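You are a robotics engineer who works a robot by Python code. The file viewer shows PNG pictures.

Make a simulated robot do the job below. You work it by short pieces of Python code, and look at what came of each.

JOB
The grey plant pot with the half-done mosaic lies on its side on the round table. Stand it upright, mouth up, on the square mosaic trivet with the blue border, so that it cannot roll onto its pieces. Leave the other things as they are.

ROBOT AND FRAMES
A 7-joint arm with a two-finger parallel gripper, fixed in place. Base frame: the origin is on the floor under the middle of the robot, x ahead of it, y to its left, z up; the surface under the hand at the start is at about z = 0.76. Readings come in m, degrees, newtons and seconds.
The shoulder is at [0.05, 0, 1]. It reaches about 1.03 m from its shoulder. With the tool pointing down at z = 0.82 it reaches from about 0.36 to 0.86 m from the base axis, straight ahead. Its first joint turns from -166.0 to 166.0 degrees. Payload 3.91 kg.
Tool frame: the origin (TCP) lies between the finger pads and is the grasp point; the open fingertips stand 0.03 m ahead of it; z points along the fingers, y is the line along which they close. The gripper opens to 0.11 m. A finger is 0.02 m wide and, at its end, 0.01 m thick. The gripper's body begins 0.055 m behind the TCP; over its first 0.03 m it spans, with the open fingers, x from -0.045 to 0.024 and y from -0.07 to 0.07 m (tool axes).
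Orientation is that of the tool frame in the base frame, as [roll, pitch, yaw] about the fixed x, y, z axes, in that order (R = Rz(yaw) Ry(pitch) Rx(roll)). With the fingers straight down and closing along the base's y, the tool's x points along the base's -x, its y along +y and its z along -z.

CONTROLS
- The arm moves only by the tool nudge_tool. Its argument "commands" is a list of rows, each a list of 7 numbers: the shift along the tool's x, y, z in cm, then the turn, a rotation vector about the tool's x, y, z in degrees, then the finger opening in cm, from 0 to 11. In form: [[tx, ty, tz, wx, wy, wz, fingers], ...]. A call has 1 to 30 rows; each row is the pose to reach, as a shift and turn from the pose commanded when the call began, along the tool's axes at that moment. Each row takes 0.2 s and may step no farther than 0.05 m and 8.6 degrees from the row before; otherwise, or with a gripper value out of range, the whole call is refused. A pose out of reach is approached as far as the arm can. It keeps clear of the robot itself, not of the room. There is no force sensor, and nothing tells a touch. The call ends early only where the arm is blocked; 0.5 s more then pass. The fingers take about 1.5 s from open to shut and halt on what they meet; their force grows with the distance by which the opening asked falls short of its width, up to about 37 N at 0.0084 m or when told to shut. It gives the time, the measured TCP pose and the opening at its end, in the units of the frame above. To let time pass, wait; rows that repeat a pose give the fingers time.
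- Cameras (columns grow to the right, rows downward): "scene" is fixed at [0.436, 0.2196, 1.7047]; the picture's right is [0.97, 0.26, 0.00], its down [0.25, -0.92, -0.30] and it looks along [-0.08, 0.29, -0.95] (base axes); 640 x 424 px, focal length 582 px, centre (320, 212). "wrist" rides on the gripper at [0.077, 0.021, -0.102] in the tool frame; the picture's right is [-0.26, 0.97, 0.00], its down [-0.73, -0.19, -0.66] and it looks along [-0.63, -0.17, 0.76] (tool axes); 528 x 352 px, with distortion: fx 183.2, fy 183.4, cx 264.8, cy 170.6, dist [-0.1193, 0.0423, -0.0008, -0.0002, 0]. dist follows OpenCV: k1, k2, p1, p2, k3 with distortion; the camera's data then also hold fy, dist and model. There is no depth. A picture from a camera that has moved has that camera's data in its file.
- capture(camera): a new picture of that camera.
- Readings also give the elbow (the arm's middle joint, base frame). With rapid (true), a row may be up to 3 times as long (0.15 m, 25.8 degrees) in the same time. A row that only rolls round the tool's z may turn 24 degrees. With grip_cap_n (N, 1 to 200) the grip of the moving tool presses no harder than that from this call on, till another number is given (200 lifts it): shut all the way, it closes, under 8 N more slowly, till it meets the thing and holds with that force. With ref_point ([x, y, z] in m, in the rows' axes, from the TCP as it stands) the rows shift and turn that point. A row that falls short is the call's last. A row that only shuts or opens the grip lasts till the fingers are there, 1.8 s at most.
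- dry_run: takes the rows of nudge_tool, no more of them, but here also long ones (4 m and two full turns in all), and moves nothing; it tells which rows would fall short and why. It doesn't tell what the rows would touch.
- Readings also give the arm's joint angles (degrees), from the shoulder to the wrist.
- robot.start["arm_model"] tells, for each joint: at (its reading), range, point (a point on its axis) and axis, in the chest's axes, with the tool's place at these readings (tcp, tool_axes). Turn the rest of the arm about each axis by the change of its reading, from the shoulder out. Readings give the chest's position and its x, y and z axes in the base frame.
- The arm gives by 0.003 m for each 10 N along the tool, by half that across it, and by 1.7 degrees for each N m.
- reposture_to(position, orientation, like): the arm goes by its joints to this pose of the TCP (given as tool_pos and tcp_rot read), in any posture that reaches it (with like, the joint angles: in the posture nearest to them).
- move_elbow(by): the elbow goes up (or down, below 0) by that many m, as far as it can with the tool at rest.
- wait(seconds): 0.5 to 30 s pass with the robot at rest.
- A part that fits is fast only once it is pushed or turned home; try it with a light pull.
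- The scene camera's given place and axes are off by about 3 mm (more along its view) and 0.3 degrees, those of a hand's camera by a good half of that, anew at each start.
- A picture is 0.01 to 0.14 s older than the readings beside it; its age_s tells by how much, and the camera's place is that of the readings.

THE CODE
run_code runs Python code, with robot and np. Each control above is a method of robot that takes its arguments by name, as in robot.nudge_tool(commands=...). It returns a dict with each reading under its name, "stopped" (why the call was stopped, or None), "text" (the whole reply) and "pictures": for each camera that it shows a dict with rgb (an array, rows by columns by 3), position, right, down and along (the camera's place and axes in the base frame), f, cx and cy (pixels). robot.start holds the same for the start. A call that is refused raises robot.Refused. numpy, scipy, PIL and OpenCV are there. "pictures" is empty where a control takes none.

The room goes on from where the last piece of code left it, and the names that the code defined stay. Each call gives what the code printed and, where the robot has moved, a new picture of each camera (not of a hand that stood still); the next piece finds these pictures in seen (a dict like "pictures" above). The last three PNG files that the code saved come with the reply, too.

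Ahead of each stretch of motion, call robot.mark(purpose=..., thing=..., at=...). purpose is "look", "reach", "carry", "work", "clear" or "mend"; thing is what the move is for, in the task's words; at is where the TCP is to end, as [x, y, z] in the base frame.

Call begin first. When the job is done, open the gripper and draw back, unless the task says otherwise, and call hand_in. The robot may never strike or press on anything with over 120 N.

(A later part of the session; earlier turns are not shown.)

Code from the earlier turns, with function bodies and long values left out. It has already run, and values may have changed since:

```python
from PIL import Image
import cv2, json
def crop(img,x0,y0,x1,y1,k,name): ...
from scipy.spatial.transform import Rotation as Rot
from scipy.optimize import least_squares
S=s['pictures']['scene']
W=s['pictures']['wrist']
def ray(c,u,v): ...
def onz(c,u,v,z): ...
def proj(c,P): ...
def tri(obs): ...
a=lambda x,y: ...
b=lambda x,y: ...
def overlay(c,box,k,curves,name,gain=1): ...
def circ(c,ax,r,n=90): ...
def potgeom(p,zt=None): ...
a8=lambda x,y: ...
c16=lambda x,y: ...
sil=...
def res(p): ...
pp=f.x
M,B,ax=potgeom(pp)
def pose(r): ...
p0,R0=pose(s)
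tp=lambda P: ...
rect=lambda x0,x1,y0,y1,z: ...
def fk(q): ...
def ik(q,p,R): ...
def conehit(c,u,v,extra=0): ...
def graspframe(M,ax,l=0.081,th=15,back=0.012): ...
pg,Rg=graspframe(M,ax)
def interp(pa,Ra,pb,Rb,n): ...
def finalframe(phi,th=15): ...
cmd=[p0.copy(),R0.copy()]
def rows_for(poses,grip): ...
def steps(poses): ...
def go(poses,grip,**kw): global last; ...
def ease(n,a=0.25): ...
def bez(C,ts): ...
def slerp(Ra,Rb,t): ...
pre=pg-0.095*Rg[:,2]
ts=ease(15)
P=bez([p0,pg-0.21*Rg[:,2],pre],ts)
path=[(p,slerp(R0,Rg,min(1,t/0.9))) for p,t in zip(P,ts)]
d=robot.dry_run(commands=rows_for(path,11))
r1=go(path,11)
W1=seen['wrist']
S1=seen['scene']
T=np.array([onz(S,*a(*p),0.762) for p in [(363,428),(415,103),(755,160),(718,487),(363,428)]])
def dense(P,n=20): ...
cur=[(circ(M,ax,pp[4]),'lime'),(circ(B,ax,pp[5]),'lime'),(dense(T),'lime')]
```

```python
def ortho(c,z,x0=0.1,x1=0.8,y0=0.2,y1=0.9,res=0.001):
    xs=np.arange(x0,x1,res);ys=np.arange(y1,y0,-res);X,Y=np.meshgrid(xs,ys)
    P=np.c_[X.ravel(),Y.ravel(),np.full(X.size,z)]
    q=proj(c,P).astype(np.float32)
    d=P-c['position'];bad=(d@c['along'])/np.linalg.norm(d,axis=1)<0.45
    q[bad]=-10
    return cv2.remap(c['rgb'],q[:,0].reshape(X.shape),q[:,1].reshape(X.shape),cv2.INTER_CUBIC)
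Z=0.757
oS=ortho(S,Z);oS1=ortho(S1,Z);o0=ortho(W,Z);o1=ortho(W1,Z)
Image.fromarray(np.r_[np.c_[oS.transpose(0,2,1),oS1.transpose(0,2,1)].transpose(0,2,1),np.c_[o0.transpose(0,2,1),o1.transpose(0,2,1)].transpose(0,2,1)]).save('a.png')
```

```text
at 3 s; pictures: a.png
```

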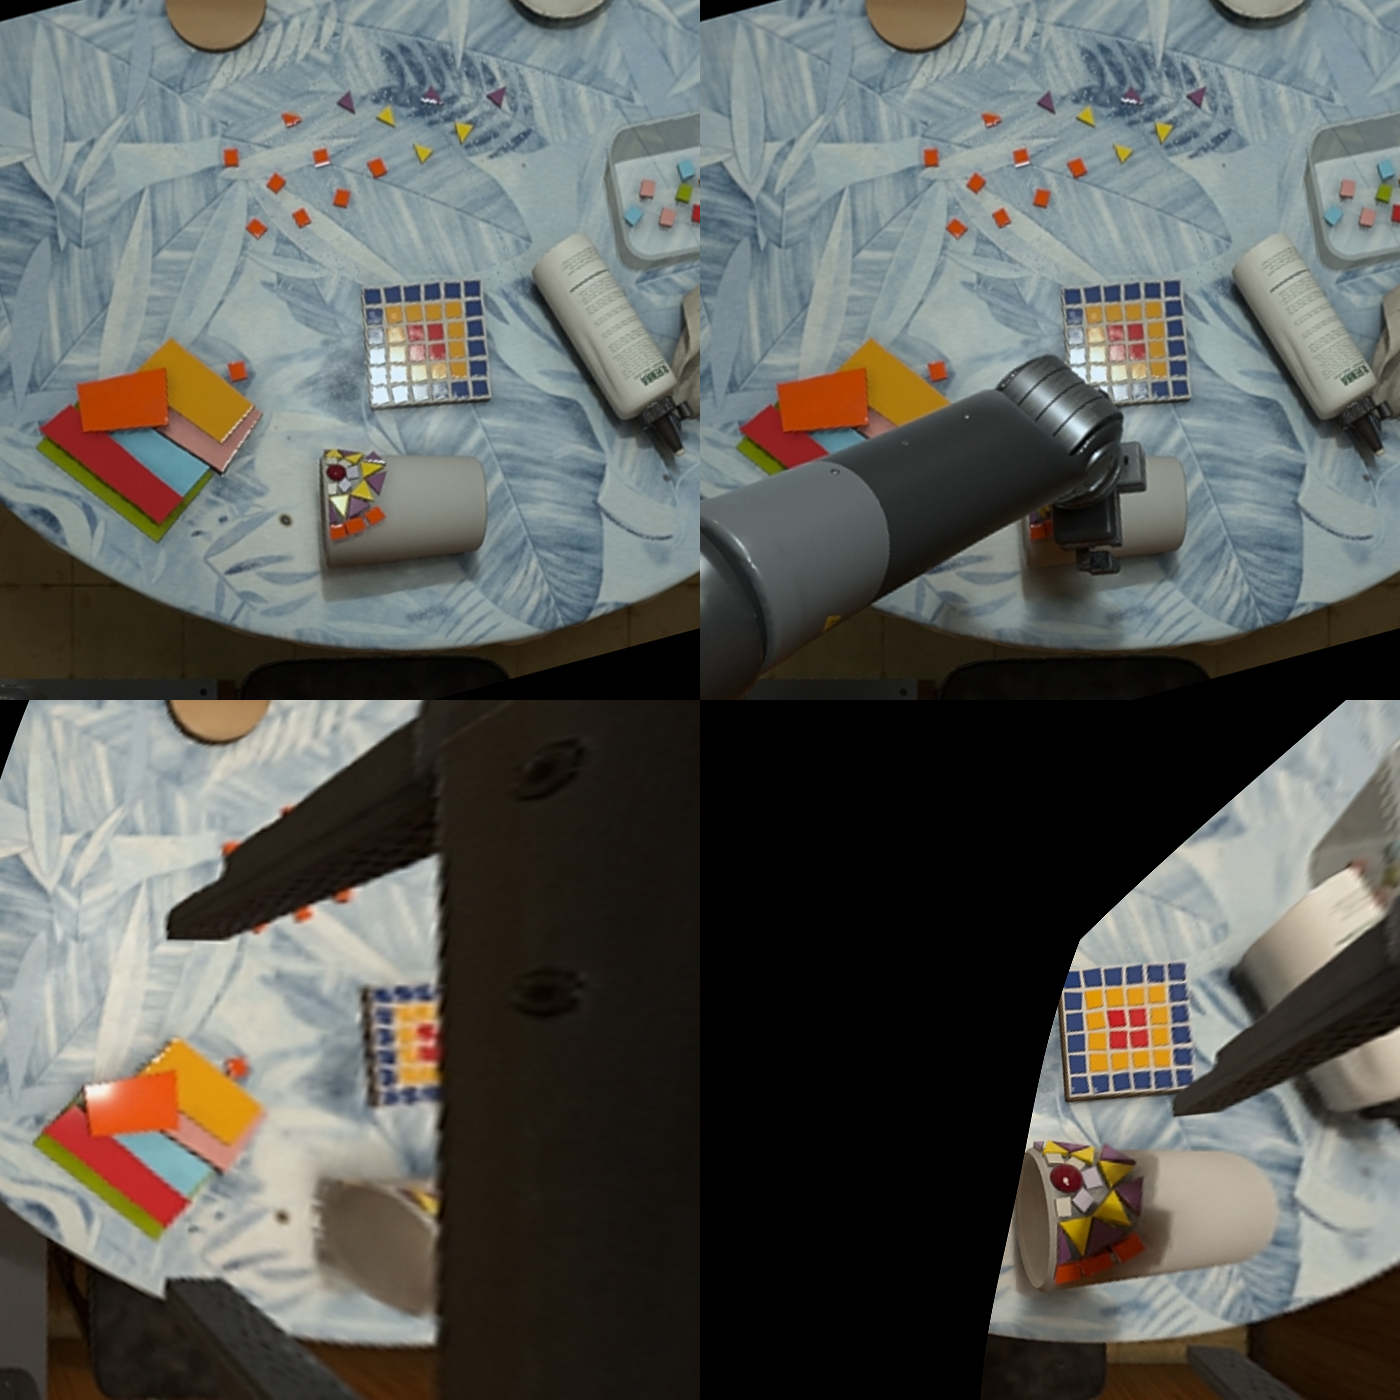

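```python
def gray(o):
    g=o[...,0].astype(np.float32); return cv2.GaussianBlur(g,(0,0),1.2)-cv2.GaussianBlur(g,(0,0),8)
def o2w(u,v,z=Z): return np.array([0.1+u*0.001,0.9-v*0.001,z])
def match(oa,ob,u,v,h=18,m=22):
    A=gray(oa);Bb=gray(ob)
    t=Bb[v-h:v+h+1,u-h:u+h+1];w=A[v-h-m:v+h+m+1,u-h-m:u+h+m+1]
    r=cv2.matchTemplate(w,t,cv2.TM_CCOEFF_NORMED);_,mx,_,(i,j)=cv2.minMaxLoc(r)
    if not(0<i<2*m and 0<j<2*m): return None
    di=.5*(r[j,i-1]-r[j,i+1])/(r[j,i-1]-2*r[j,i]+r[j,i+1]);dj=.5*(r[j-1,i]-r[j+1,i])/(r[j-1,i]-2*r[j,i]+r[j+1,i])
    return i+di-m,j+dj-m,mx
tab=[]
for key,c,ob,pts in [('W0',W,o0,[(60,100),(110,120),(60,170),(100,180),(160,150),(60,250),(120,270),(190,280),(260,290),(300,260),(200,90),(280,50),(285,515),(225,525),(240,570),(310,400),(130,60),(60,320),(330,330)]),
                     ('W1',W1,o1,[(430,235),(480,230),(505,225),(470,190),(510,180),(410,425),(450,425),(500,300),(450,610),(500,600),(400,610),(550,590),(350,610),(560,425),(540,150)])]:
    for u,v in pts:
        m_=match(oS,ob,u,v)
        print(key,u,v,None if m_ is None else np.round(m_,2))
        if m_ and m_[2]>0.65: tab.append((key,proj(c,o2w(u,v))[0],proj(S,o2w(u+m_[0],v+m_[1]))[0]))
print(len(tab))
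```

```text
W0 60 100 [3.09 8.07 0.97]
W0 110 120 [3.14 7.36 0.98]
W0 60 170 [3.28 7.49 0.98]
W0 100 180 [2.84 6.8  0.98]
W0 160 150 [2.21 6.77 0.98]
W0 60 250 [3.17 6.08 0.92]
W0 120 270 [3.09 6.99 0.94]
W0 190 280 [2.92 5.27 0.94]
W0 260 290 [2.4  4.56 0.9 ]
W0 300 260 [2.13 5.02 0.89]
W0 200 90 [1.26 7.66 0.91]
W0 280 50 [0.99 7.66 0.9 ]
W0 285 515 [3.31 3.2  0.94]
W0 225 525 [3.6  3.8  0.94]
W0 240 570 [5.48 3.26 0.81]
W0 310 400 [3.12 3.75 0.88]
W0 130 60 [2.32 8.42 0.87]
W0 60 320 [3.71 6.07 0.98]
W0 330 330 [1.67 4.21 0.77]
W1 430 235 [ 3.34 10.58  0.88]
W1 480 230 [ 3.2  11.11  0.98]
W1 505 225 [ 2.64 11.46  0.92]
W1 470 190 [ 3.02 11.91  0.64]
W1 510 180 [ 2.4  11.79  0.94]
W1 410 425 [4.99 7.22 0.76]
W1 450 425 [3.83 7.71 0.96]
W1 500 300 [-6.9  -4.12  0.81]
W1 450 610 [4.07 5.86 0.96]
W1 500 600 [4.57 5.06 0.96]
W1 400 610 [5.11 5.69 0.94]
W1 550 590 [3.94 4.89 0.91]
W1 350 610 [3.61 5.05 0.7 ]
W1 560 425 [3.4  7.27 0.93]
W1 540 150 [ 2.49 13.03  0.92]
33
at 3 s; pictures: none, as the robot has not moved
```

```python
tab=[t for t in tab if np.linalg.norm(onz(S,*t[2],Z)-onz(W if t[0]=='W0' else W1,*t[1],Z)-[0.003,-0.007,0])<0.009]
p1,R1=pose(r1)
def adjS(c,x):
    c=dict(c);Rr=Rot.from_rotvec(x[3:6]).as_matrix();c['position']=c['position']+x[:3]
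    for k in('right','down','along'):c[k]=Rr@c[k]
    return c
def adjW(c,Rt,x,e=np.zeros(6)): return adjS(c,np.r_[Rt@x[:3],Rt@x[3:6]]+e)
b6=lambda x,y:(170+x/6-.5,y/6-.5); c7=lambda x,y:(335+x/7-.5,y/7-.5)
# trivet grid crossings (i along +x, j along +y; 0 = centre)
gW={(0,0):(456,542),(-2,-2):(264,380),(2,-2):(208,772),(-2,2):(830,205),(2,2):(596,680),(-2,0):(528,302),(2,0):(400,722),(0,-2):(234,594),(0,2):(686,482),(-1,-1):(368,462),(1,1):(534,616)}
gS={(0,0):(563,291),(-2,-2):(430,381),(2,-2):(664,421),(-2,2):(465,161),(2,2):(692,201),(-2,0):(448,270),(2,0):(678,311),(0,-2):(547,401),(0,2):(579,181)}
feat=[((255,325),(475,313)),((163,320),None),((210,437),(357,465)),((368,393),(545,625)),((270,335),(545,470)),((352,285),(678,530)),((350,203),(805,445)),((455,240),(795,590)),((400,372),(590,648)),((458,273),(747,630)),((405,482),(465,693)),((385,425),(515,650)),((300,235),(722,432)),((248,285),(613,405)),((187,285),(562,320))]
feat=[f_ for f_ in feat[2:]]+[feat[0]]
sil1=[b6(*p) for p in [(107,300),(125,345),(200,465),(300,620),(400,778),(480,905),(540,975),(620,998),(720,985),(800,935),(850,860),(857,700),(858,600),(860,45),(125,240),(200,178),(300,118),(400,70),(500,32)]]
def hull(c,M,B,ax,r1_,r0_,f=0.003):
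    pts=np.r_[circ(M,ax,r1_-.001),circ(M+.002*ax,ax,r1_),circ(B,ax,r0_-f),circ(B-ax*f*.3,ax,r0_-f*.3),circ(B-f*ax,ax,r0_)]
    return cv2.convexHull(proj(c,pts).astype(np.float32))
def resid(x,verbose=False):
    xs,xw,e0,e1,zt,tv,pq=x[:6],x[6:12],x[12:18],x[18:24],x[24],x[25:30],x[30:36]
    cS=adjS(S,xs);c0=adjW(W,R0,xw,e0);c1=adjW(W1,R1,xw,e1);r=[]
    r+=list(xs[:3]/.003)+list(xs[3:]/np.radians(.3))+list(xw[:3]/.0017)+list(xw[3:]/np.radians(.17))
    for e in(e0,e1): r+=list(e[:3]/.0005)+list(e[3:]/np.radians(.08))
    n0=len(r)
    for k,w,sp in tab: r+=list((proj(c0 if k=='W0' else c1,onz(cS,*sp,zt))[0]-w)/.4)
    n1=len(r)
    def gp(i,j): return np.array([tv[0]+tv[4]*(i*np.cos(tv[3])-j*np.sin(tv[3])),tv[1]+tv[4]*(i*np.sin(tv[3])+j*np.cos(tv[3])),tv[2]])
    for k,v in gW.items(): r+=list((proj(c1,gp(*k))[0]-c7(*v))/.7)
    for k,v in gS.items(): r+=list((proj(cS,gp(*k))[0]-a(*v))/.5)
    n2=len(r)
    M,B,ax=potgeom(pq,zt)
    H=hull(cS,M,B,ax,pq[4],pq[5]);r+=[cv2.pointPolygonTest(H,tuple(map(float,q)),True)/.5 for q in sil]
    H=hull(c1,M,B,ax,pq[4],pq[5]);r+=[cv2.pointPolygonTest(H,tuple(map(float,q)),True)/.6 for q in sil1]
    r=np.array(r)
    if verbose: print(r[:n0].round(1),r[n0:n1].std(),r[n1:n2].round(1),r[n2:].round(1),sep='\n')
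    return r
x0=np.r_[np.zeros(24),0.755,0.523,0.563,0.765,0.08,0.0195,pp]
def jac(x):
    h=1e-4;return np.array([(resid(x+h*e)-resid(x-h*e))/(2*h) for e in np.eye(len(x))]).T
F=least_squares(resid,x0,jac=jac,loss='soft_l1',x_scale=0.003,max_nfev=40)
X=F.x;resid(X,True);sd=np.sqrt(np.diag(np.linalg.inv(F.jac.T@F.jac)))
np.set_printoptions(suppress=True,linewidth=160)
print('zt',X[24],sd[24],'\ntrivet',X[25:30],sd[25:30],'\npot',X[30:],sd[30:])
ZT=X[24];pp=X[30:];M,B,ax=potgeom(pp);print(M,B,ax)
cS=adjS(S,X[:6]);c1=adjW(W1,R1,X[6:12],X[18:24])
for fs,fw in feat:
    P,e=tri([(cS,*a8(*fs)),(c1,*b6(*fw))]);l=(P-M)@ax;rv=P-M-l*ax
    print(round(l,4),round(np.linalg.norm(rv)-(pp[4]+(pp[5]-pp[4])*l/pp[3]),4),np.round(e,1).tolist())
cur=[(circ(M,ax,pp[4]),'lime'),(circ(B,ax,pp[5]),'lime')]
overlay(c1,(170,0,350,180),6,cur,'a.png');overlay(cS,(325,240,450,345),8,cur,'b.png')
pg2,Rg2=graspframe(M,ax,l=0.080);print(pg,pg2,np.degrees(Rot.from_matrix(Rg2@Rg.T).as_rotvec()))
```

```text
[-0.6  0.7 -0.4  0.8  0.6  0.2 -0.3 -0.4 -0.1  0.9 -0.  -0.7 -0.1  0.3
 -0.1  0.1  0.1  2.   0.2 -0.4  0.2 -0.3 -0.1 -1. ]
0.6975050922896705
[-0.7  0.3  1.3 -0.9  0.3 -0.7  0.  -0.4  0.2 -0.  -0.2  0.3 -0.1  0.7
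  0.5  0.3  0.   0.2 -0.2  0.4 -1.1 -0.2 -0.1 -0.4  0.  -0.4  0.5  0.2
 -0.7  0.5  0.4  0.3 -0.4 -0.   0.5 -0.3  0.1 -0.1 -0.5  0.4]
[ 0.5  0.5  0.4  0.4  0.4  0.3  0.2 -0.3 -0.2 -0.2 -0.7 -0.7 -0.3  1.2
  0.3 -0.8 -1.6 -1.7 -0.9  0.2 -0.   0.5  0.6  0.5 -0.1  0.3 -0.   0.2
 -0.6 -0.8 -0.7 -0.4 -1.9  0.3  1.3  1.3  0.9]
zt 0.7606721363627799 0.002268911798950419 
trivet [0.51904221 0.55890748 0.77185136 0.08041477 0.01966687] [0.00199738 0.00207673 0.00233388 0.00538111 0.00011806] 
pot [0.42049101 0.38454456 0.059894   0.14515879 0.05244164 0.04366371] [0.00187568 0.00192075 0.00512799 0.00072628 0.0003239  0.00029893]
[0.42049101 0.38454456 0.81301816] [0.56512531 0.39321766 0.80425623] [ 0.99638677  0.05974905 -0.06036097]
0.0137 0.0037 [[-0.3, 0.2], [0.7, 0.4]]
0.0408 0.0029 [[0.1, -0.1], [-0.1, -0.0]]
0.0211 0.0009 [[-0.3, 0.3], [0.8, 0.3]]
0.0347 0.0017 [[-0.0, 0.0], [0.1, 0.0]]
0.0326 0.0029 [[0.1, -0.3], [-0.6, -0.0]]
0.0528 0.0034 [[0.1, -0.1], [-0.2, -0.0]]
0.0458 0.0038 [[0.0, -0.0], [-0.1, -0.0]]
0.0537 0.004 [[-0.0, 0.1], [0.2, 0.0]]
0.0505 0.0032 [[-0.0, 0.0], [0.1, 0.0]]
0.0449 0.0018 [[-0.1, 0.1], [0.2, 0.1]]
0.0237 0.0034 [[0.0, 0.0], [0.0, 0.0]]
0.0158 0.0011 [[0.0, 0.0], [0.0, 0.0]]
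0.0046 0.0016 [[-0.1, 0.1], [0.3, 0.2]]
0.0143 -0.017 [[-4.3, 2.7], [8.8, 6.1]]
[0.50275448 0.38459251 0.81244599] [0.49780574 0.3891808  0.81994673] [-0.01624351  0.26910086 -0.04526362]
at 3 s; pictures: a.png, b.png
```

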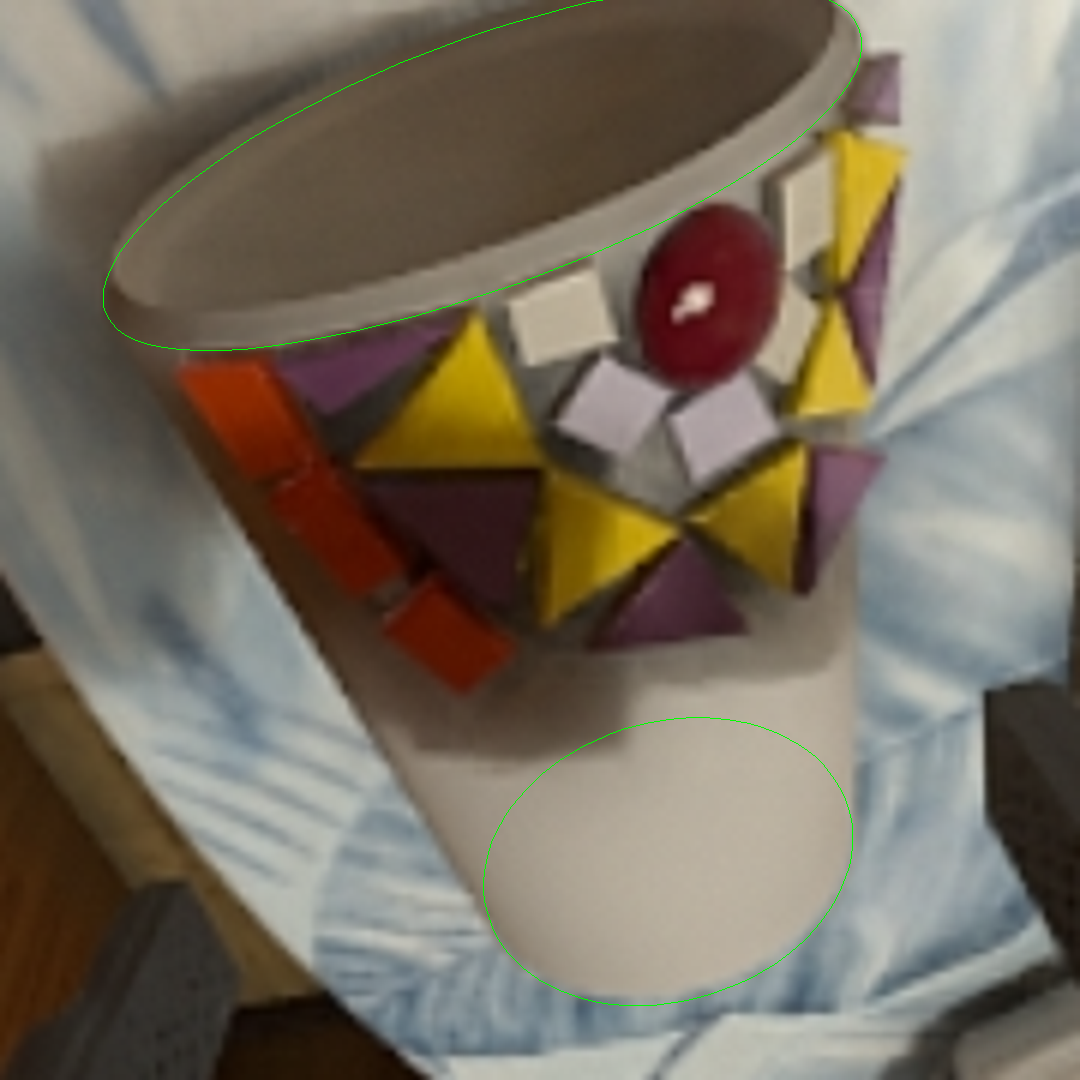

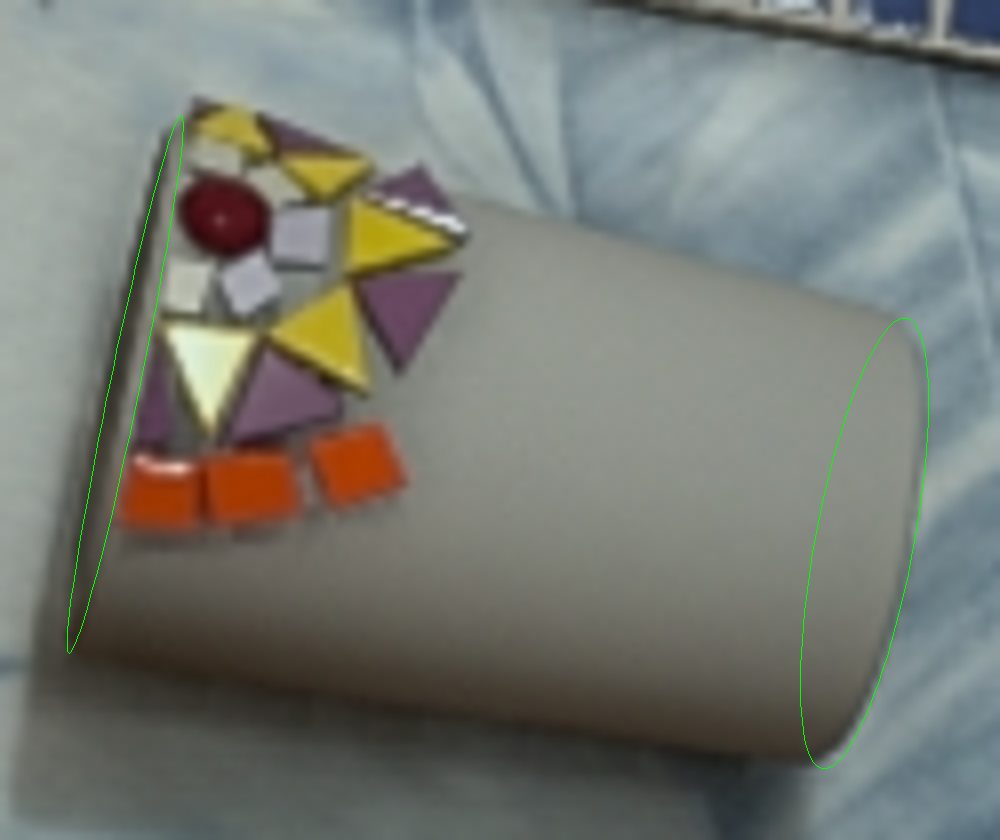

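```python
tp1=lambda P:p1+np.atleast_2d(P)@R1.T
fing=lambda sgn:dense(np.array([[.01,sgn*.055,-.05],[.01,sgn*.055,.03],[-.01,sgn*.055,.03],[-.01,sgn*.055,-.05]]))
overlay(c1,(130,100,430,240),5,[(tp1(fing(1)),'lime'),(tp1(fing(-1)),'lime'),(tp1([0,.055,0]),'red'),(tp1([0,-.055,0]),'red')],'a.png',gain=1.8)
cS1=adjS(S1,X[:6])
overlay(cS1,(335,245,445,350),9,[(tp1(fing(-1)),'lime'),(tp1(rect(-.045,.024,-.07,.07,-.085)),'yellow'),(tp1(rect(-.01,.01,-.07,-.055,-.055)),'red')],'b.png',gain=1.8)
```

```text
at 3 s; pictures: a.png, b.png
```

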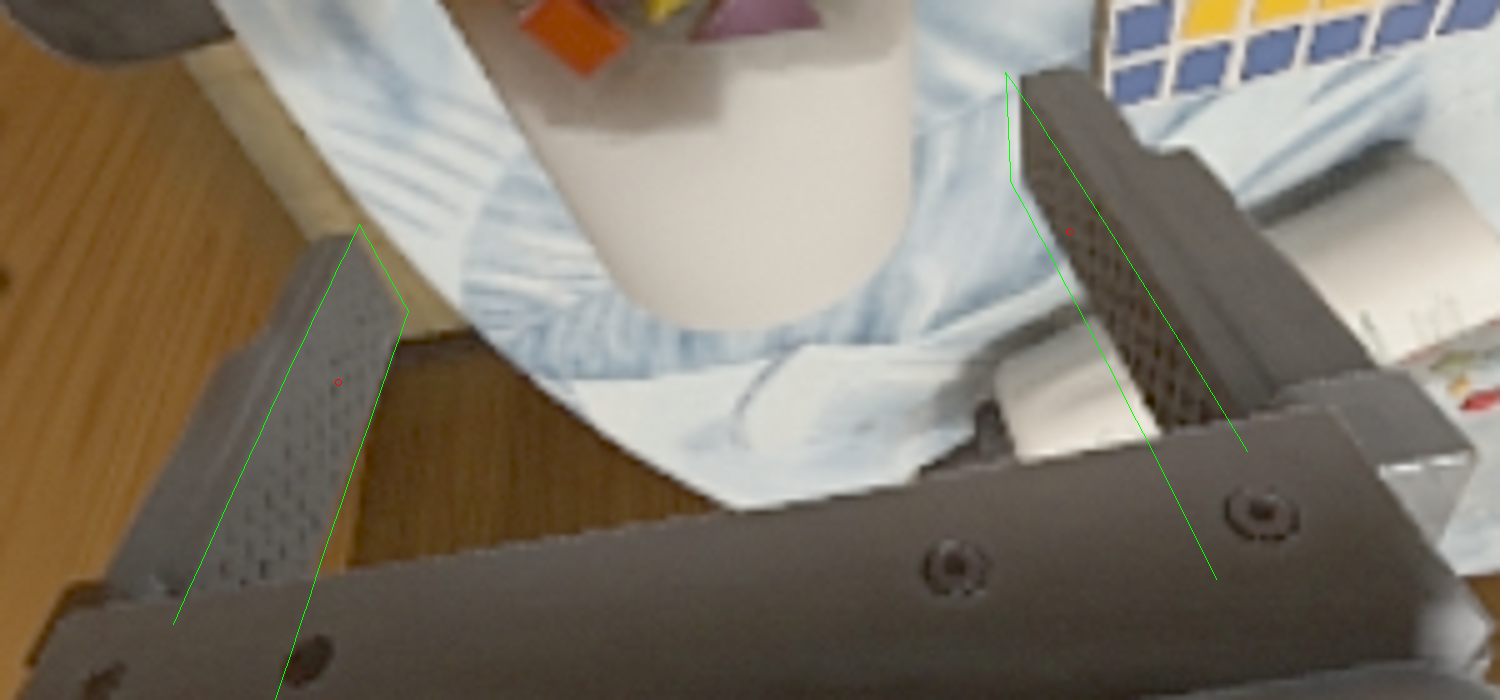

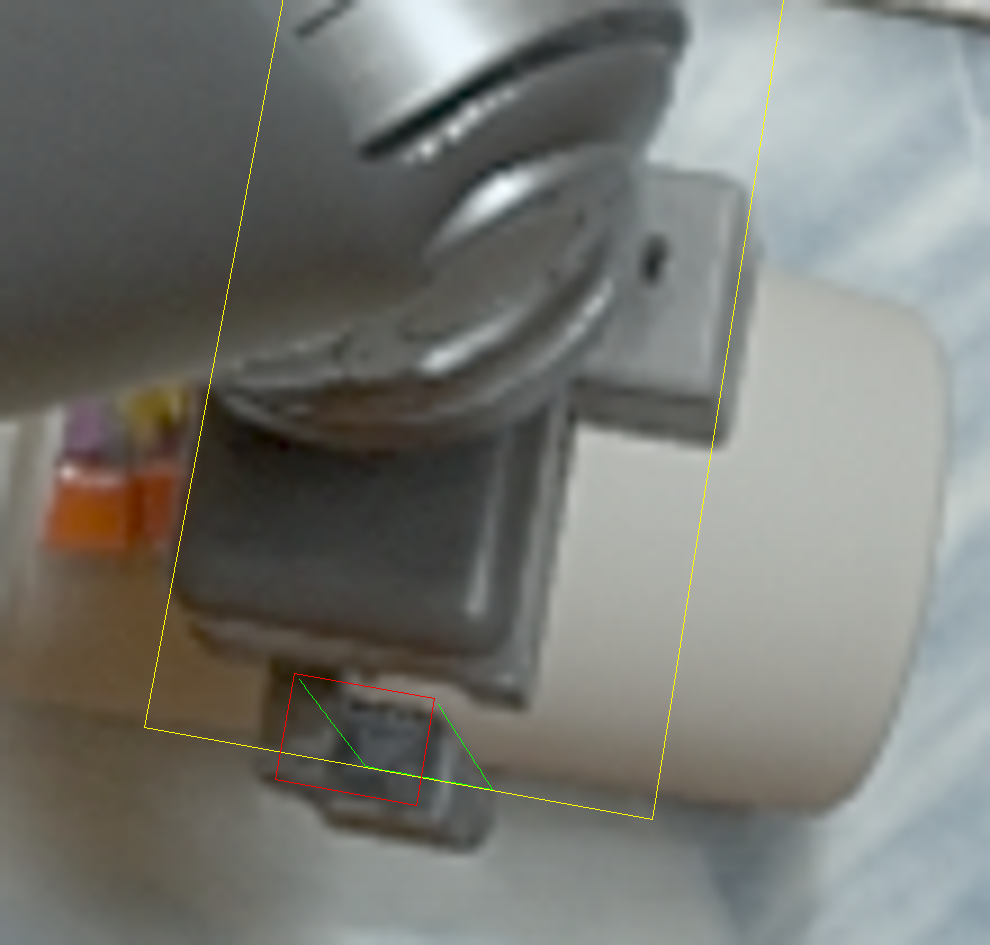

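```python
pg=pg2+[0,-0.0007,0];Rg=Rg2
ts=ease(7,0.35)
P=bez([cmd[0],pg-0.07*Rg[:,2],pg-0.05*Rg[:,2],pg],ts)
path=[(p,slerp(cmd[1],Rg,t)) for p,t in zip(P,ts)]
print(P.round(4),steps(path))
robot.mark(purpose="reach",thing="grey plant pot",at=[float(x) for x in pg])
r2=go(path,11)
```

```text
[[0.4835 0.3843 0.9017]
 [0.4846 0.3861 0.8904]
 [0.4875 0.3874 0.8719]
 [0.491  0.388  0.8534]
 [0.4947 0.3883 0.835 ]
 [0.497  0.3884 0.8237]
 [0.4978 0.3885 0.8199]] (np.float64(0.018801019589123065), np.float64(0.05900810636750161))
t: 5.2
tool_pos: [0.4986, 0.387, 0.8198]
tcp_rot: [-179.8, 12.0, -176.6]
opening: 0.1101
joint angles: [-50.8, 37.2, -9.4, 105.4, -4.4, 28.9, 44.1]
elbow: [0.2352, 0.218, 1.312]
joints allow a turn about the tool's z of: [180.0, -260.0]
chest position: [0.0007, 0.0005, 0.9993]
chest axes: [[1.0, 0.0, -0.0001], [0.0, 1.0, -0.0001], [0.0001, 0.0001, 1.0]]
err [ 0.0008 -0.0015 -0.0001] [-0.17 -0.47 -0.07] None
at 5 s; pictures: scene, wrist
```

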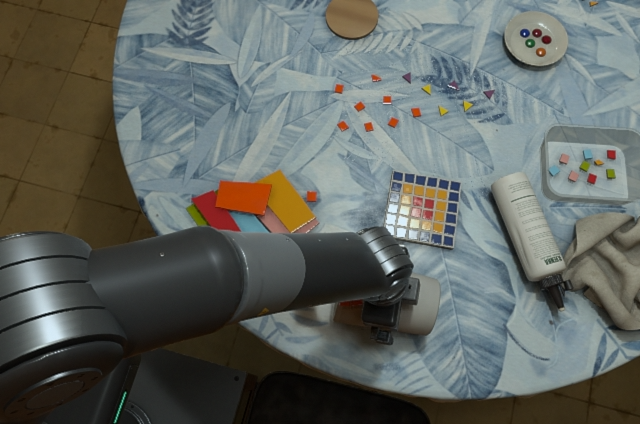

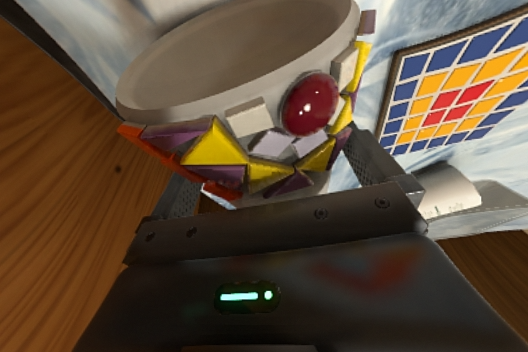

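```python
W2=seen['wrist'];p2,R2=pose(r2);c2=adjW(W2,R2,X[6:12])
def gpt(i,j,tv=None):
    tv=X[25:30] if tv is None else tv
    return np.array([tv[0]+tv[4]*(i*np.cos(tv[3])-j*np.sin(tv[3])),tv[1]+tv[4]*(i*np.sin(tv[3])+j*np.cos(tv[3])),tv[2]])
FP=np.array([tri([(cS,*a8(*fs)),(c1,*b6(*fw))])[0] for fs,fw in feat[:-1]])
cur=[(circ(M,ax,pp[4]),'lime')]+[(gpt(i,j)[None],'red') for i in range(-2,3) for j in range(-2,3)]+[(P[None],'cyan') for P in FP]
overlay(c2,(100,0,528,230),3,cur,'a.png',gain=1.2)
```

```text
at 5 s; pictures: a.png
```

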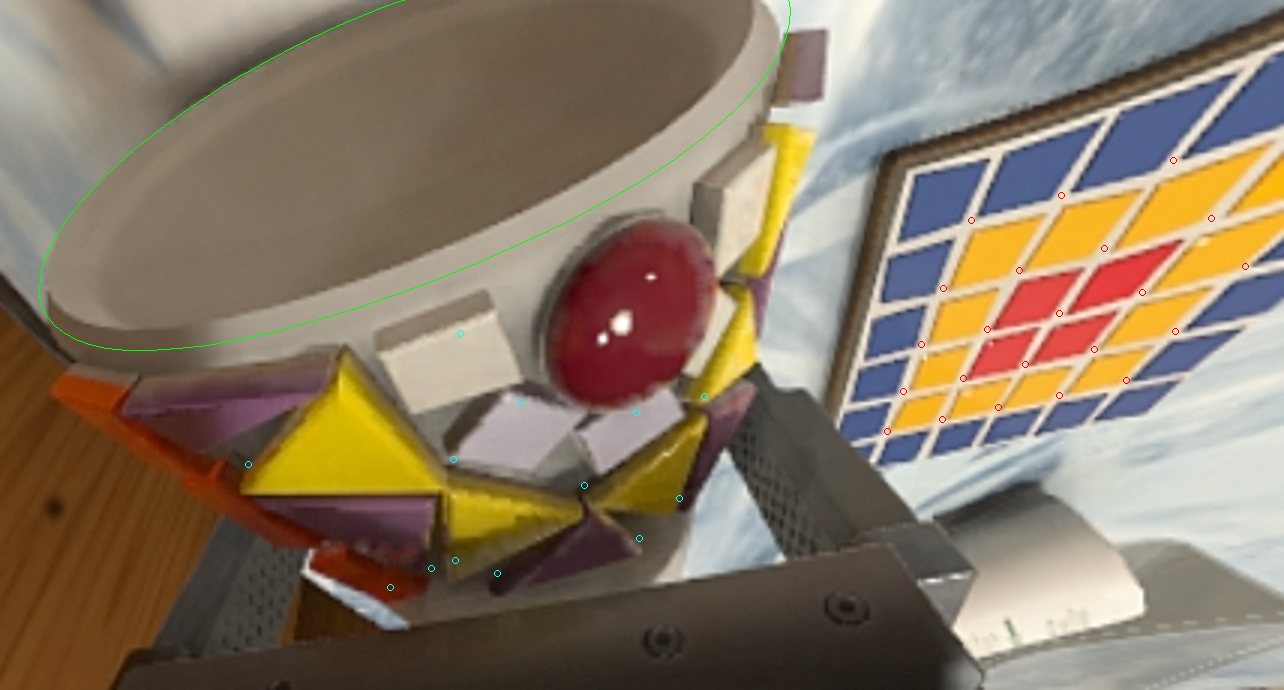

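```python
r3=go([(cmd[0],cmd[1])],0,grip_cap_n=32)
```

```text
t: 6.4
tool_pos: [0.4993, 0.3873, 0.8208]
tcp_rot: [-179.9, 11.3, -176.7]
opening: 0.096
joint angles: [-50.2, 37.2, -8.8, 105.1, -4.0, 29.5, 43.5]
elbow: [0.2357, 0.2128, 1.3118]
joints allow a turn about the tool's z of: [180.0, -260.0]
chest position: [0.0006, 0.0005, 0.9993]
chest axes: [[1.0, 0.0, 0.0], [0.0, 1.0, -0.0001], [0.0, 0.0001, 1.0]]
err [ 0.0015 -0.0012  0.0009] [-0.11  0.23 -0.15] None
at 6 s; pictures: scene, wrist
```

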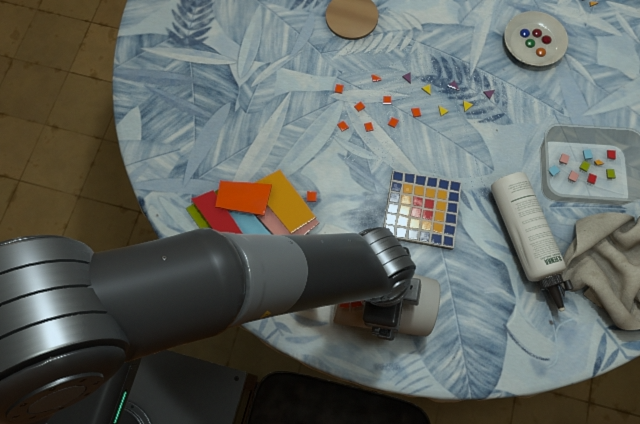

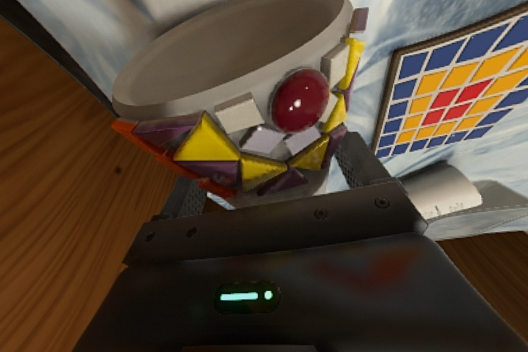

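```python
W3=seen['wrist'];p3,R3=pose(r3)
Mt=R3.T@(M-p3);axt=R3.T@ax;print(Mt,axt)
Mt[1]=0;axt[1]=0;axt/=np.linalg.norm(axt);L=pp[3];Bt=Mt+L*axt
th=np.degrees(np.arcsin(axt[2]));print(th,Bt)
TC=X[25:28].copy()
PHI=110
Rf=finalframe(PHI,th);pf=TC-Rf@Bt;print(pf,Rf@axt)
hov=pf+[0,0,0.025]
n=26;ts=ease(n,0.2)
P=bez([cmd[0],cmd[0]+[0,0,.11],hov+[0,-0.02,.07],hov],ts)
u=np.clip((ts-0.10)/0.80,0,1);u=0.5*u+0.5*u*u*(3-2*u)
path=[(p,slerp(cmd[1],Rf,t)) for p,t in zip(P,u)]
print(steps(path))
q=np.array(r3['joint angles'])
potpts=np.r_[circ(Mt,axt,pp[4]),circ(Bt,axt,pp[5])]
for p,R in path:
    q=ik(q,p,R);Pw=p+potpts@R.T
    print(p.round(3),'low',(Pw[:,2].min()-ZT).round(3),q.round(0))
d=robot.dry_run(commands=rows_for(path,0));print(d['text'])
```

```text
[ 0.07883347  0.00177205 -0.00781991] [-0.96699653  0.00273861  0.25477481]
14.760298435760754 [-0.06153511  0.          0.02916303]
[0.52332533 0.54713971 0.83878586] [ 0. -0. -1.]
(np.float64(0.01127177815240759), np.float64(8.142172339377236))
[0.498 0.388 0.821] low -0.0 [-51.  37.  -9. 105.  -4.  29.  44.]
[0.498 0.389 0.824] low 0.003 [-51.  37.  -9. 105.  -4.  30.  44.]
[0.498 0.389 0.83 ] low 0.009 [-51.  36.  -9. 105.  -4.  30.  44.]
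[0.498 0.39  0.837] low 0.016 [-51.  36.  -9. 105.  -4.  31.  44.]
[0.498 0.392 0.847] low 0.025 [-50.  35.  -8. 104.  -3.  33.  43.]
[0.499 0.395 0.858] low 0.033 [-47.  34.  -6. 103.   0.  36.  42.]
[0.5   0.4   0.868] low 0.04 [-44.  34.  -3. 101.   4.  39.  41.]
[0.501 0.406 0.877] low 0.045 [-41.  34.  -1.  99.   9.  42.  40.]
[0.502 0.413 0.886] low 0.05 [-38.  35.   1.  97.  14.  45.  40.]
[0.504 0.421 0.893] low 0.053 [-35.  36.   4.  95.  19.  49.  40.]
[0.505 0.431 0.899] low 0.056 [-32.  37.   6.  93.  24.  52.  40.]
[0.507 0.441 0.904] low 0.058 [-30.  38.   8.  91.  30.  54.  41.]
[0.509 0.451 0.907] low 0.06 [-27.  40.  10.  90.  35.  56.  42.]
[0.511 0.462 0.91 ] low 0.062 [-25.  42.  12.  89.  41.  57.  43.]
[0.513 0.473 0.911] low 0.064 [-23.  43.  14.  88.  46.  58.  44.]
[0.515 0.484 0.91 ] low 0.065 [-21.  45.  16.  88.  52.  58.  45.]
[0.516 0.495 0.908] low 0.066 [-19.  47.  18.  88.  57.  58.  45.]
[0.518 0.506 0.905] low 0.067 [-18.  49.  20.  88.  62.  57.  45.]
[0.52  0.516 0.901] low 0.066 [-17.  51.  22.  88.  66.  57.  45.]
[0.521 0.526 0.895] low 0.063 [-16.  54.  24.  88.  70.  56.  44.]
[0.522 0.534 0.887] low 0.059 [-16.  56.  26.  88.  73.  56.  44.]
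[0.523 0.54  0.88 ] low 0.052 [-16.  57.  26.  87.  74.  55.  43.]
[0.523 0.544 0.873] low 0.045 [-16.  58.  26.  86.  74.  55.  43.]
[0.523 0.546 0.868] low 0.04 [-17.  58.  26.  86.  74.  55.  43.]
[0.523 0.547 0.865] low 0.037 [-17.  59.  26.  86.  74.  55.  42.]
[0.523 0.547 0.864] low 0.036 [-17.  59.  26.  86.  74.  55.  42.]
every row is in reach
at 6 s; pictures: scene, wrist
```

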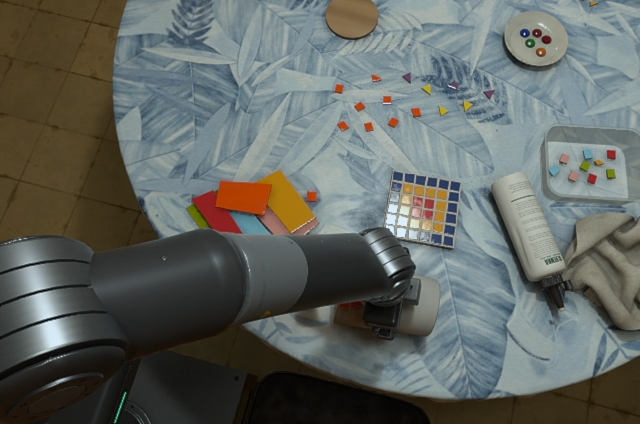

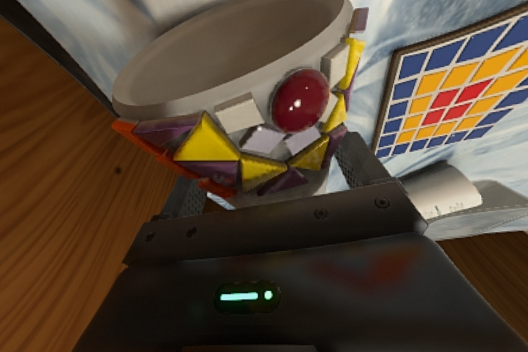

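```python
robot.mark(purpose="carry",thing="grey plant pot",at=[float(x) for x in pf])
r4=go(path,0)
```

```text
t: 12.1
tool_pos: [0.5232, 0.5471, 0.8622]
tcp_rot: [179.7, -75.2, 110.2]
opening: 0.096
joint angles: [-16.4, 59.2, 26.3, 85.6, 73.9, 54.4, 42.3]
elbow: [0.4116, 0.1234, 1.1818]
joints allow a turn about the tool's z of: [130.0, -300.0]
chest position: [0.0007, 0.0006, 0.9993]
chest axes: [[1.0, 0.0, -0.0002], [0.0, 1.0, -0.0002], [0.0002, 0.0002, 1.0]]
err [-0.0001 -0.     -0.0016] [-0.01 -0.09 -0.09] None
at 12 s; pictures: scene, wrist
```

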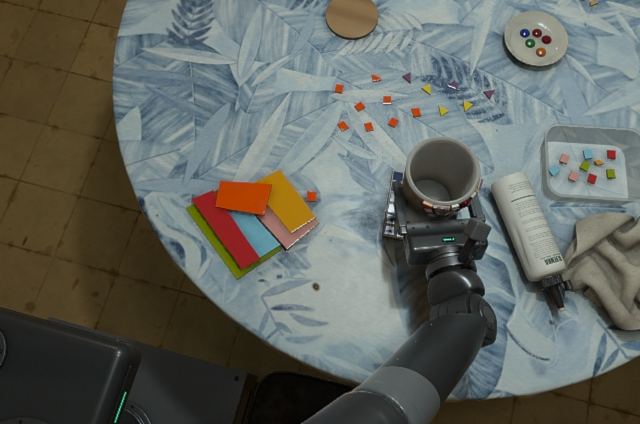

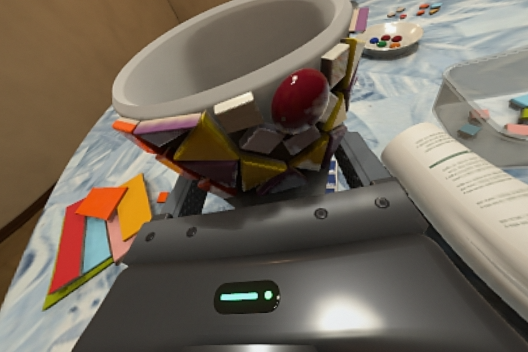

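```python
W4=seen['wrist'];S4=seen['scene'];p4,R4=pose(r4);c4=adjW(W4,R4,X[6:12]);cS4=adjS(S4,X[:6])
M4=p4+R4@Mt;ax4=R4@axt;B4=M4+L*ax4;print(M4,B4,ax4,TC)
sq=dense(np.array([gpt(-3,-3),gpt(3,-3),gpt(3,3),gpt(-3,3),gpt(-3,-3)]))
cur=[(circ(M4,ax4,pp[4]),'lime'),(circ(B4-0.007*ax4,ax4,pp[5]-0.005),'cyan'),(sq,'yellow')]
overlay(cS4,(370,120,510,280),7,cur,'a.png',gain=1.5)
overlay(c4,(100,0,400,220),4,cur[:1],'b.png',gain=1.3)
Image.fromarray((W3['rgb']//2+W4['rgb']//2)[0:220,100:400]).resize((1200,880),Image.BICUBIC).save('c.png')
```

```text
[0.51881865 0.55888958 0.94041558] [0.51903528 0.55886158 0.79525695] [ 0.00149238 -0.00019285 -0.99999887] [0.51904221 0.55890748 0.77185136]
at 12 s; pictures: a.png, b.png, c.png
```

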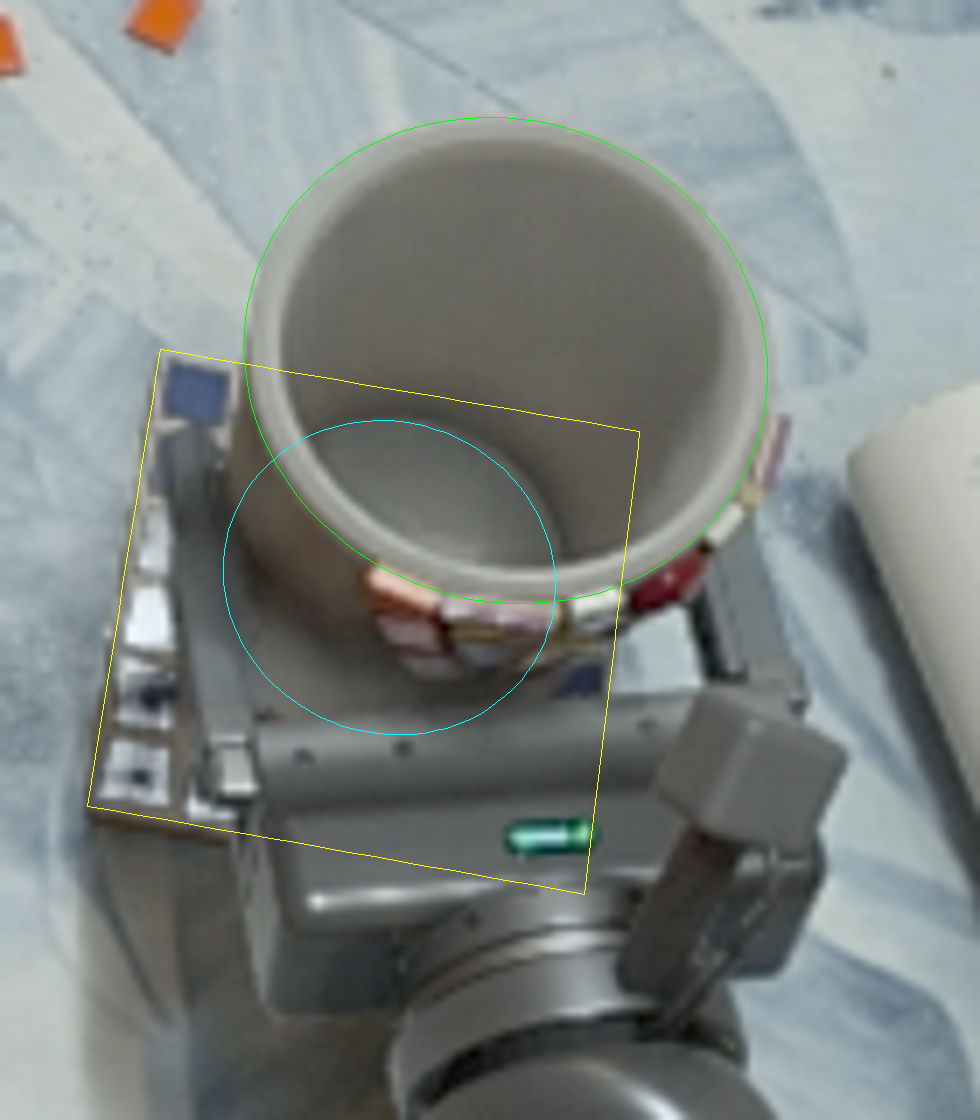

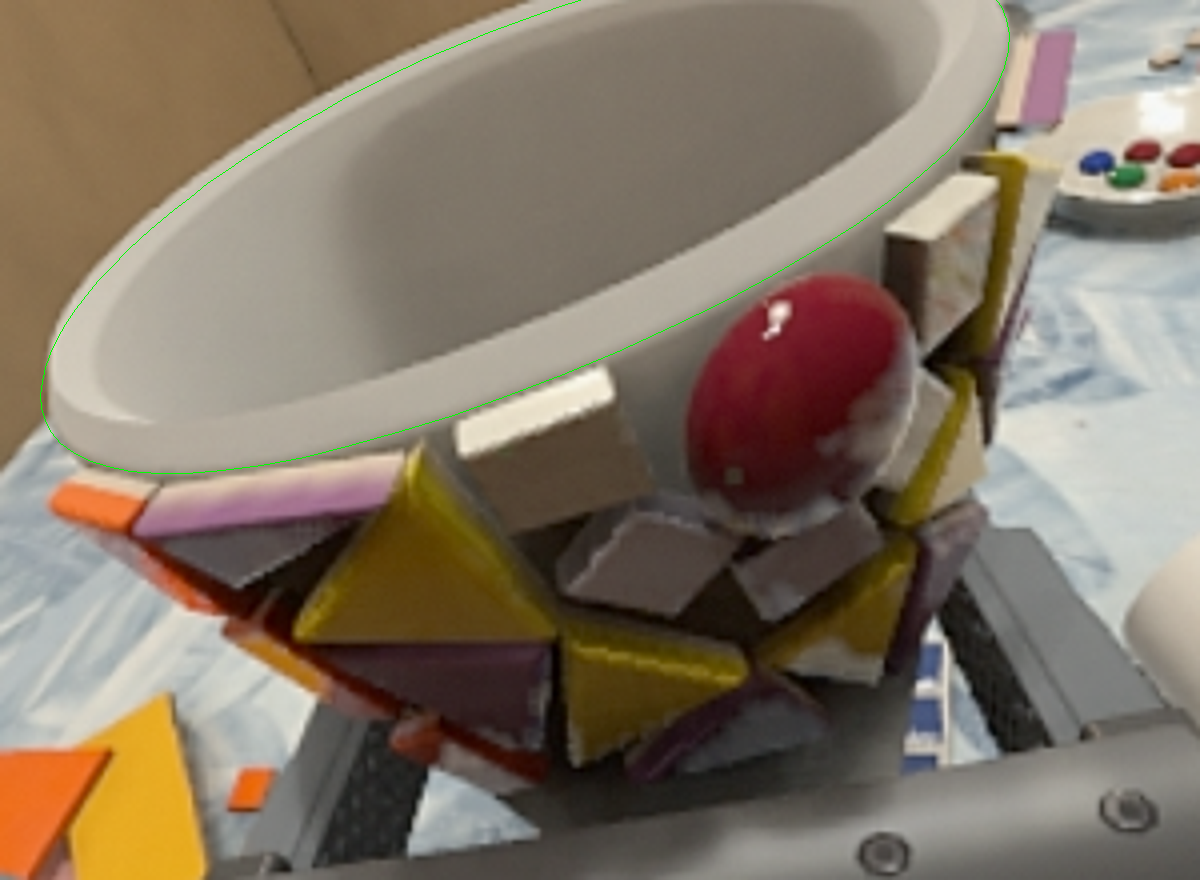

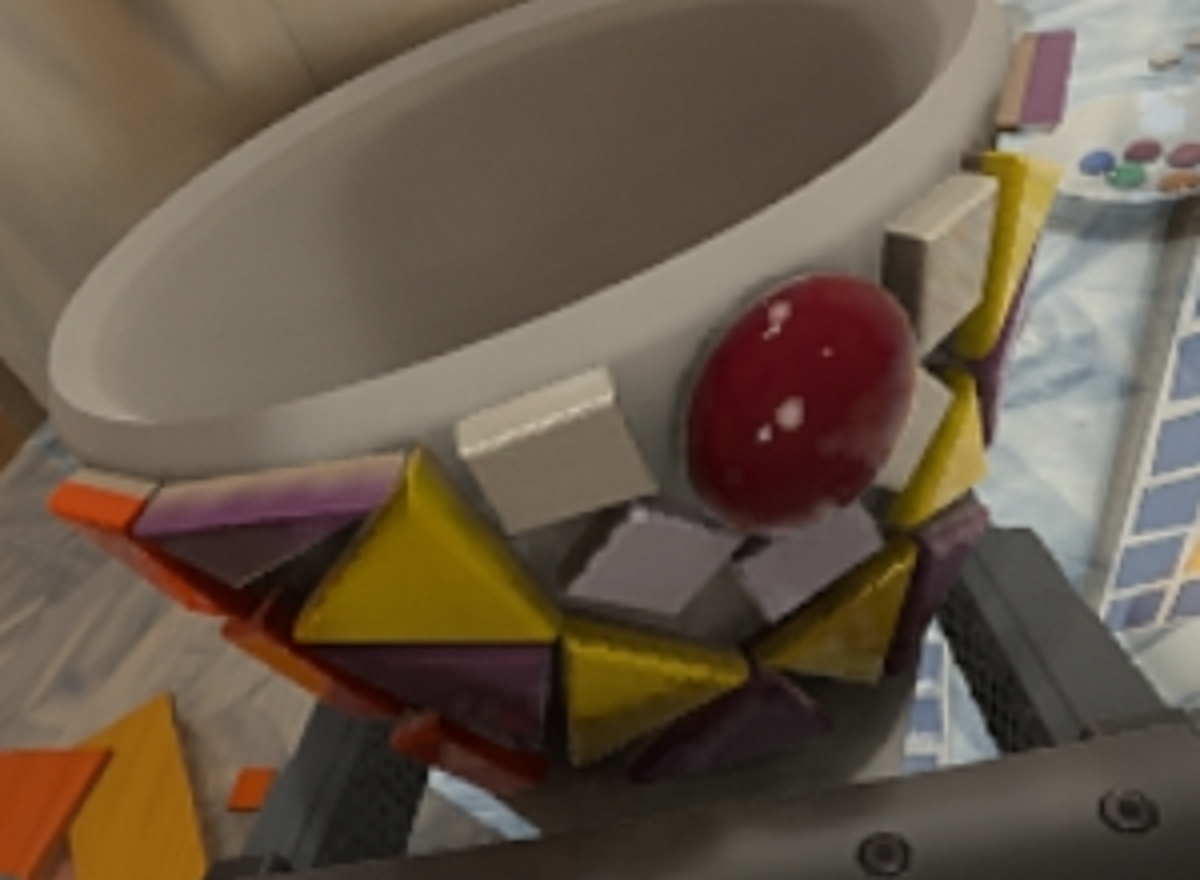

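```python
tgt=pf+[0,0,-0.001]
fr=[0.15,0.42,0.68,0.86,0.95,1.0]
path=[(hov+(tgt-hov)*t,Rf) for t in fr]
r5=go(path,0)
```

```text
t: 13.6
tool_pos: [0.5247, 0.5459, 0.8392]
tcp_rot: [-179.4, -75.5, 109.2]
opening: 0.096
joint angles: [-16.4, 61.8, 26.2, 84.8, 73.9, 54.3, 40.7]
elbow: [0.414, 0.1281, 1.1689]
joints allow a turn about the tool's z of: [130.0, -290.0]
chest position: [0.0007, 0.0005, 0.9993]
chest axes: [[1.0, 0.0, -0.0001], [0.0, 1.0, -0.0001], [0.0001, 0.0001, 1.0]]
err [ 0.0014 -0.0012  0.0014] [ 0.19  0.23 -0.22] None
at 14 s; pictures: scene, wrist
```

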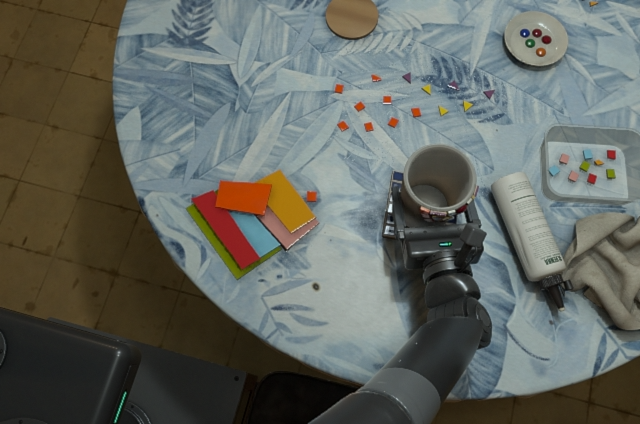

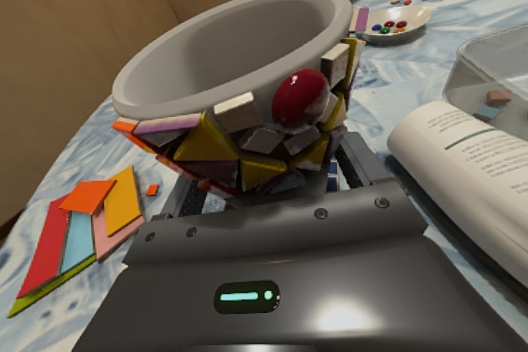

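```python
z=Rf[:,2];p_=cmd[0].copy()
end=p_-0.15*z+[0,0,0.07]
P=bez([p_,p_-0.09*z,p_-0.135*z,end],ease(10,0.3))
path=[(p_,Rf)]+[(p,Rf) for p in P]
print(((P-p_)@Rf).round(3),steps(path))
d=robot.dry_run(commands=rows_for(path,11));print(d['text'])
if 'every row is in reach' in d['text']:
    robot.mark(purpose="clear",thing="grey plant pot",at=[float(x) for x in end])
    r6=go(path,11)
```

```text
[[ 0.    -0.    -0.005]
 [ 0.    -0.    -0.019]
 [ 0.    -0.    -0.042]
 [ 0.002 -0.    -0.07 ]
 [ 0.006 -0.    -0.097]
 [ 0.016  0.    -0.123]
 [ 0.033  0.    -0.145]
 [ 0.051  0.    -0.159]
 [ 0.064 -0.    -0.166]
 [ 0.068  0.    -0.168]] (np.float64(0.027837383273475794), np.float64(0.0))
every row is in reach
t: 16.7
tool_pos: [0.5729, 0.4103, 0.9468]
tcp_rot: [-179.2, -75.4, 109.1]
opening: 0.11
joint angles: [-5.3, 48.1, 22.5, 91.0, 68.0, 67.2, 47.8]
elbow: [0.3816, 0.0467, 1.2518]
joints allow a turn about the tool's z of: [120.0, -300.0]
chest position: [0.0007, 0.0005, 0.9993]
chest axes: [[1.0, 0.0, -0.0001], [0.0, 1.0, -0.0001], [0.0001, 0.0001, 1.0]]
err [-0.     -0.0005  0.0008] [ 0.08  0.24 -0.13] None
at 17 s; pictures: scene, wrist
```

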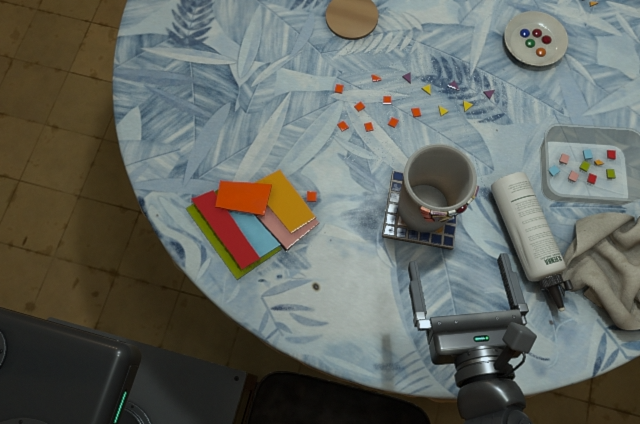

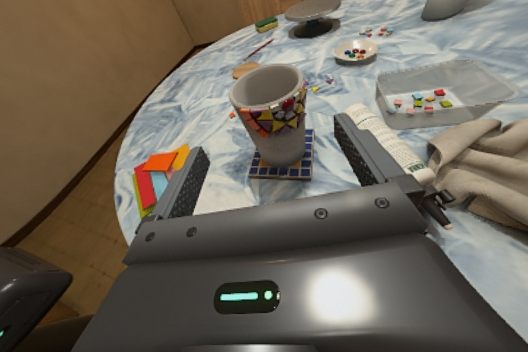

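```python
S6=seen['scene'];W6=seen['wrist'];p6,R6=pose(r6);cS6=adjS(S6,X[:6]);c6=adjW(W6,R6,X[6:12]);up=np.array([0,0,1.])
cur=[(circ(TC+L*up,up,pp[4]),'lime'),(circ(TC,up,pp[5]),'cyan'),(sq,'yellow')]
overlay(cS6,(370,130,500,260),7,cur,'a.png',gain=1.4)
overlay(c6,(210,50,340,195),7,cur,'b.png',gain=1.2)
Image.fromarray(np.clip(3*np.abs(S6['rgb'].astype(int)-S['rgb']),0,255).astype(np.uint8)).resize((1280,848)).save('c.png')
```

```text
at 17 s; pictures: a.png, b.png, c.png
```

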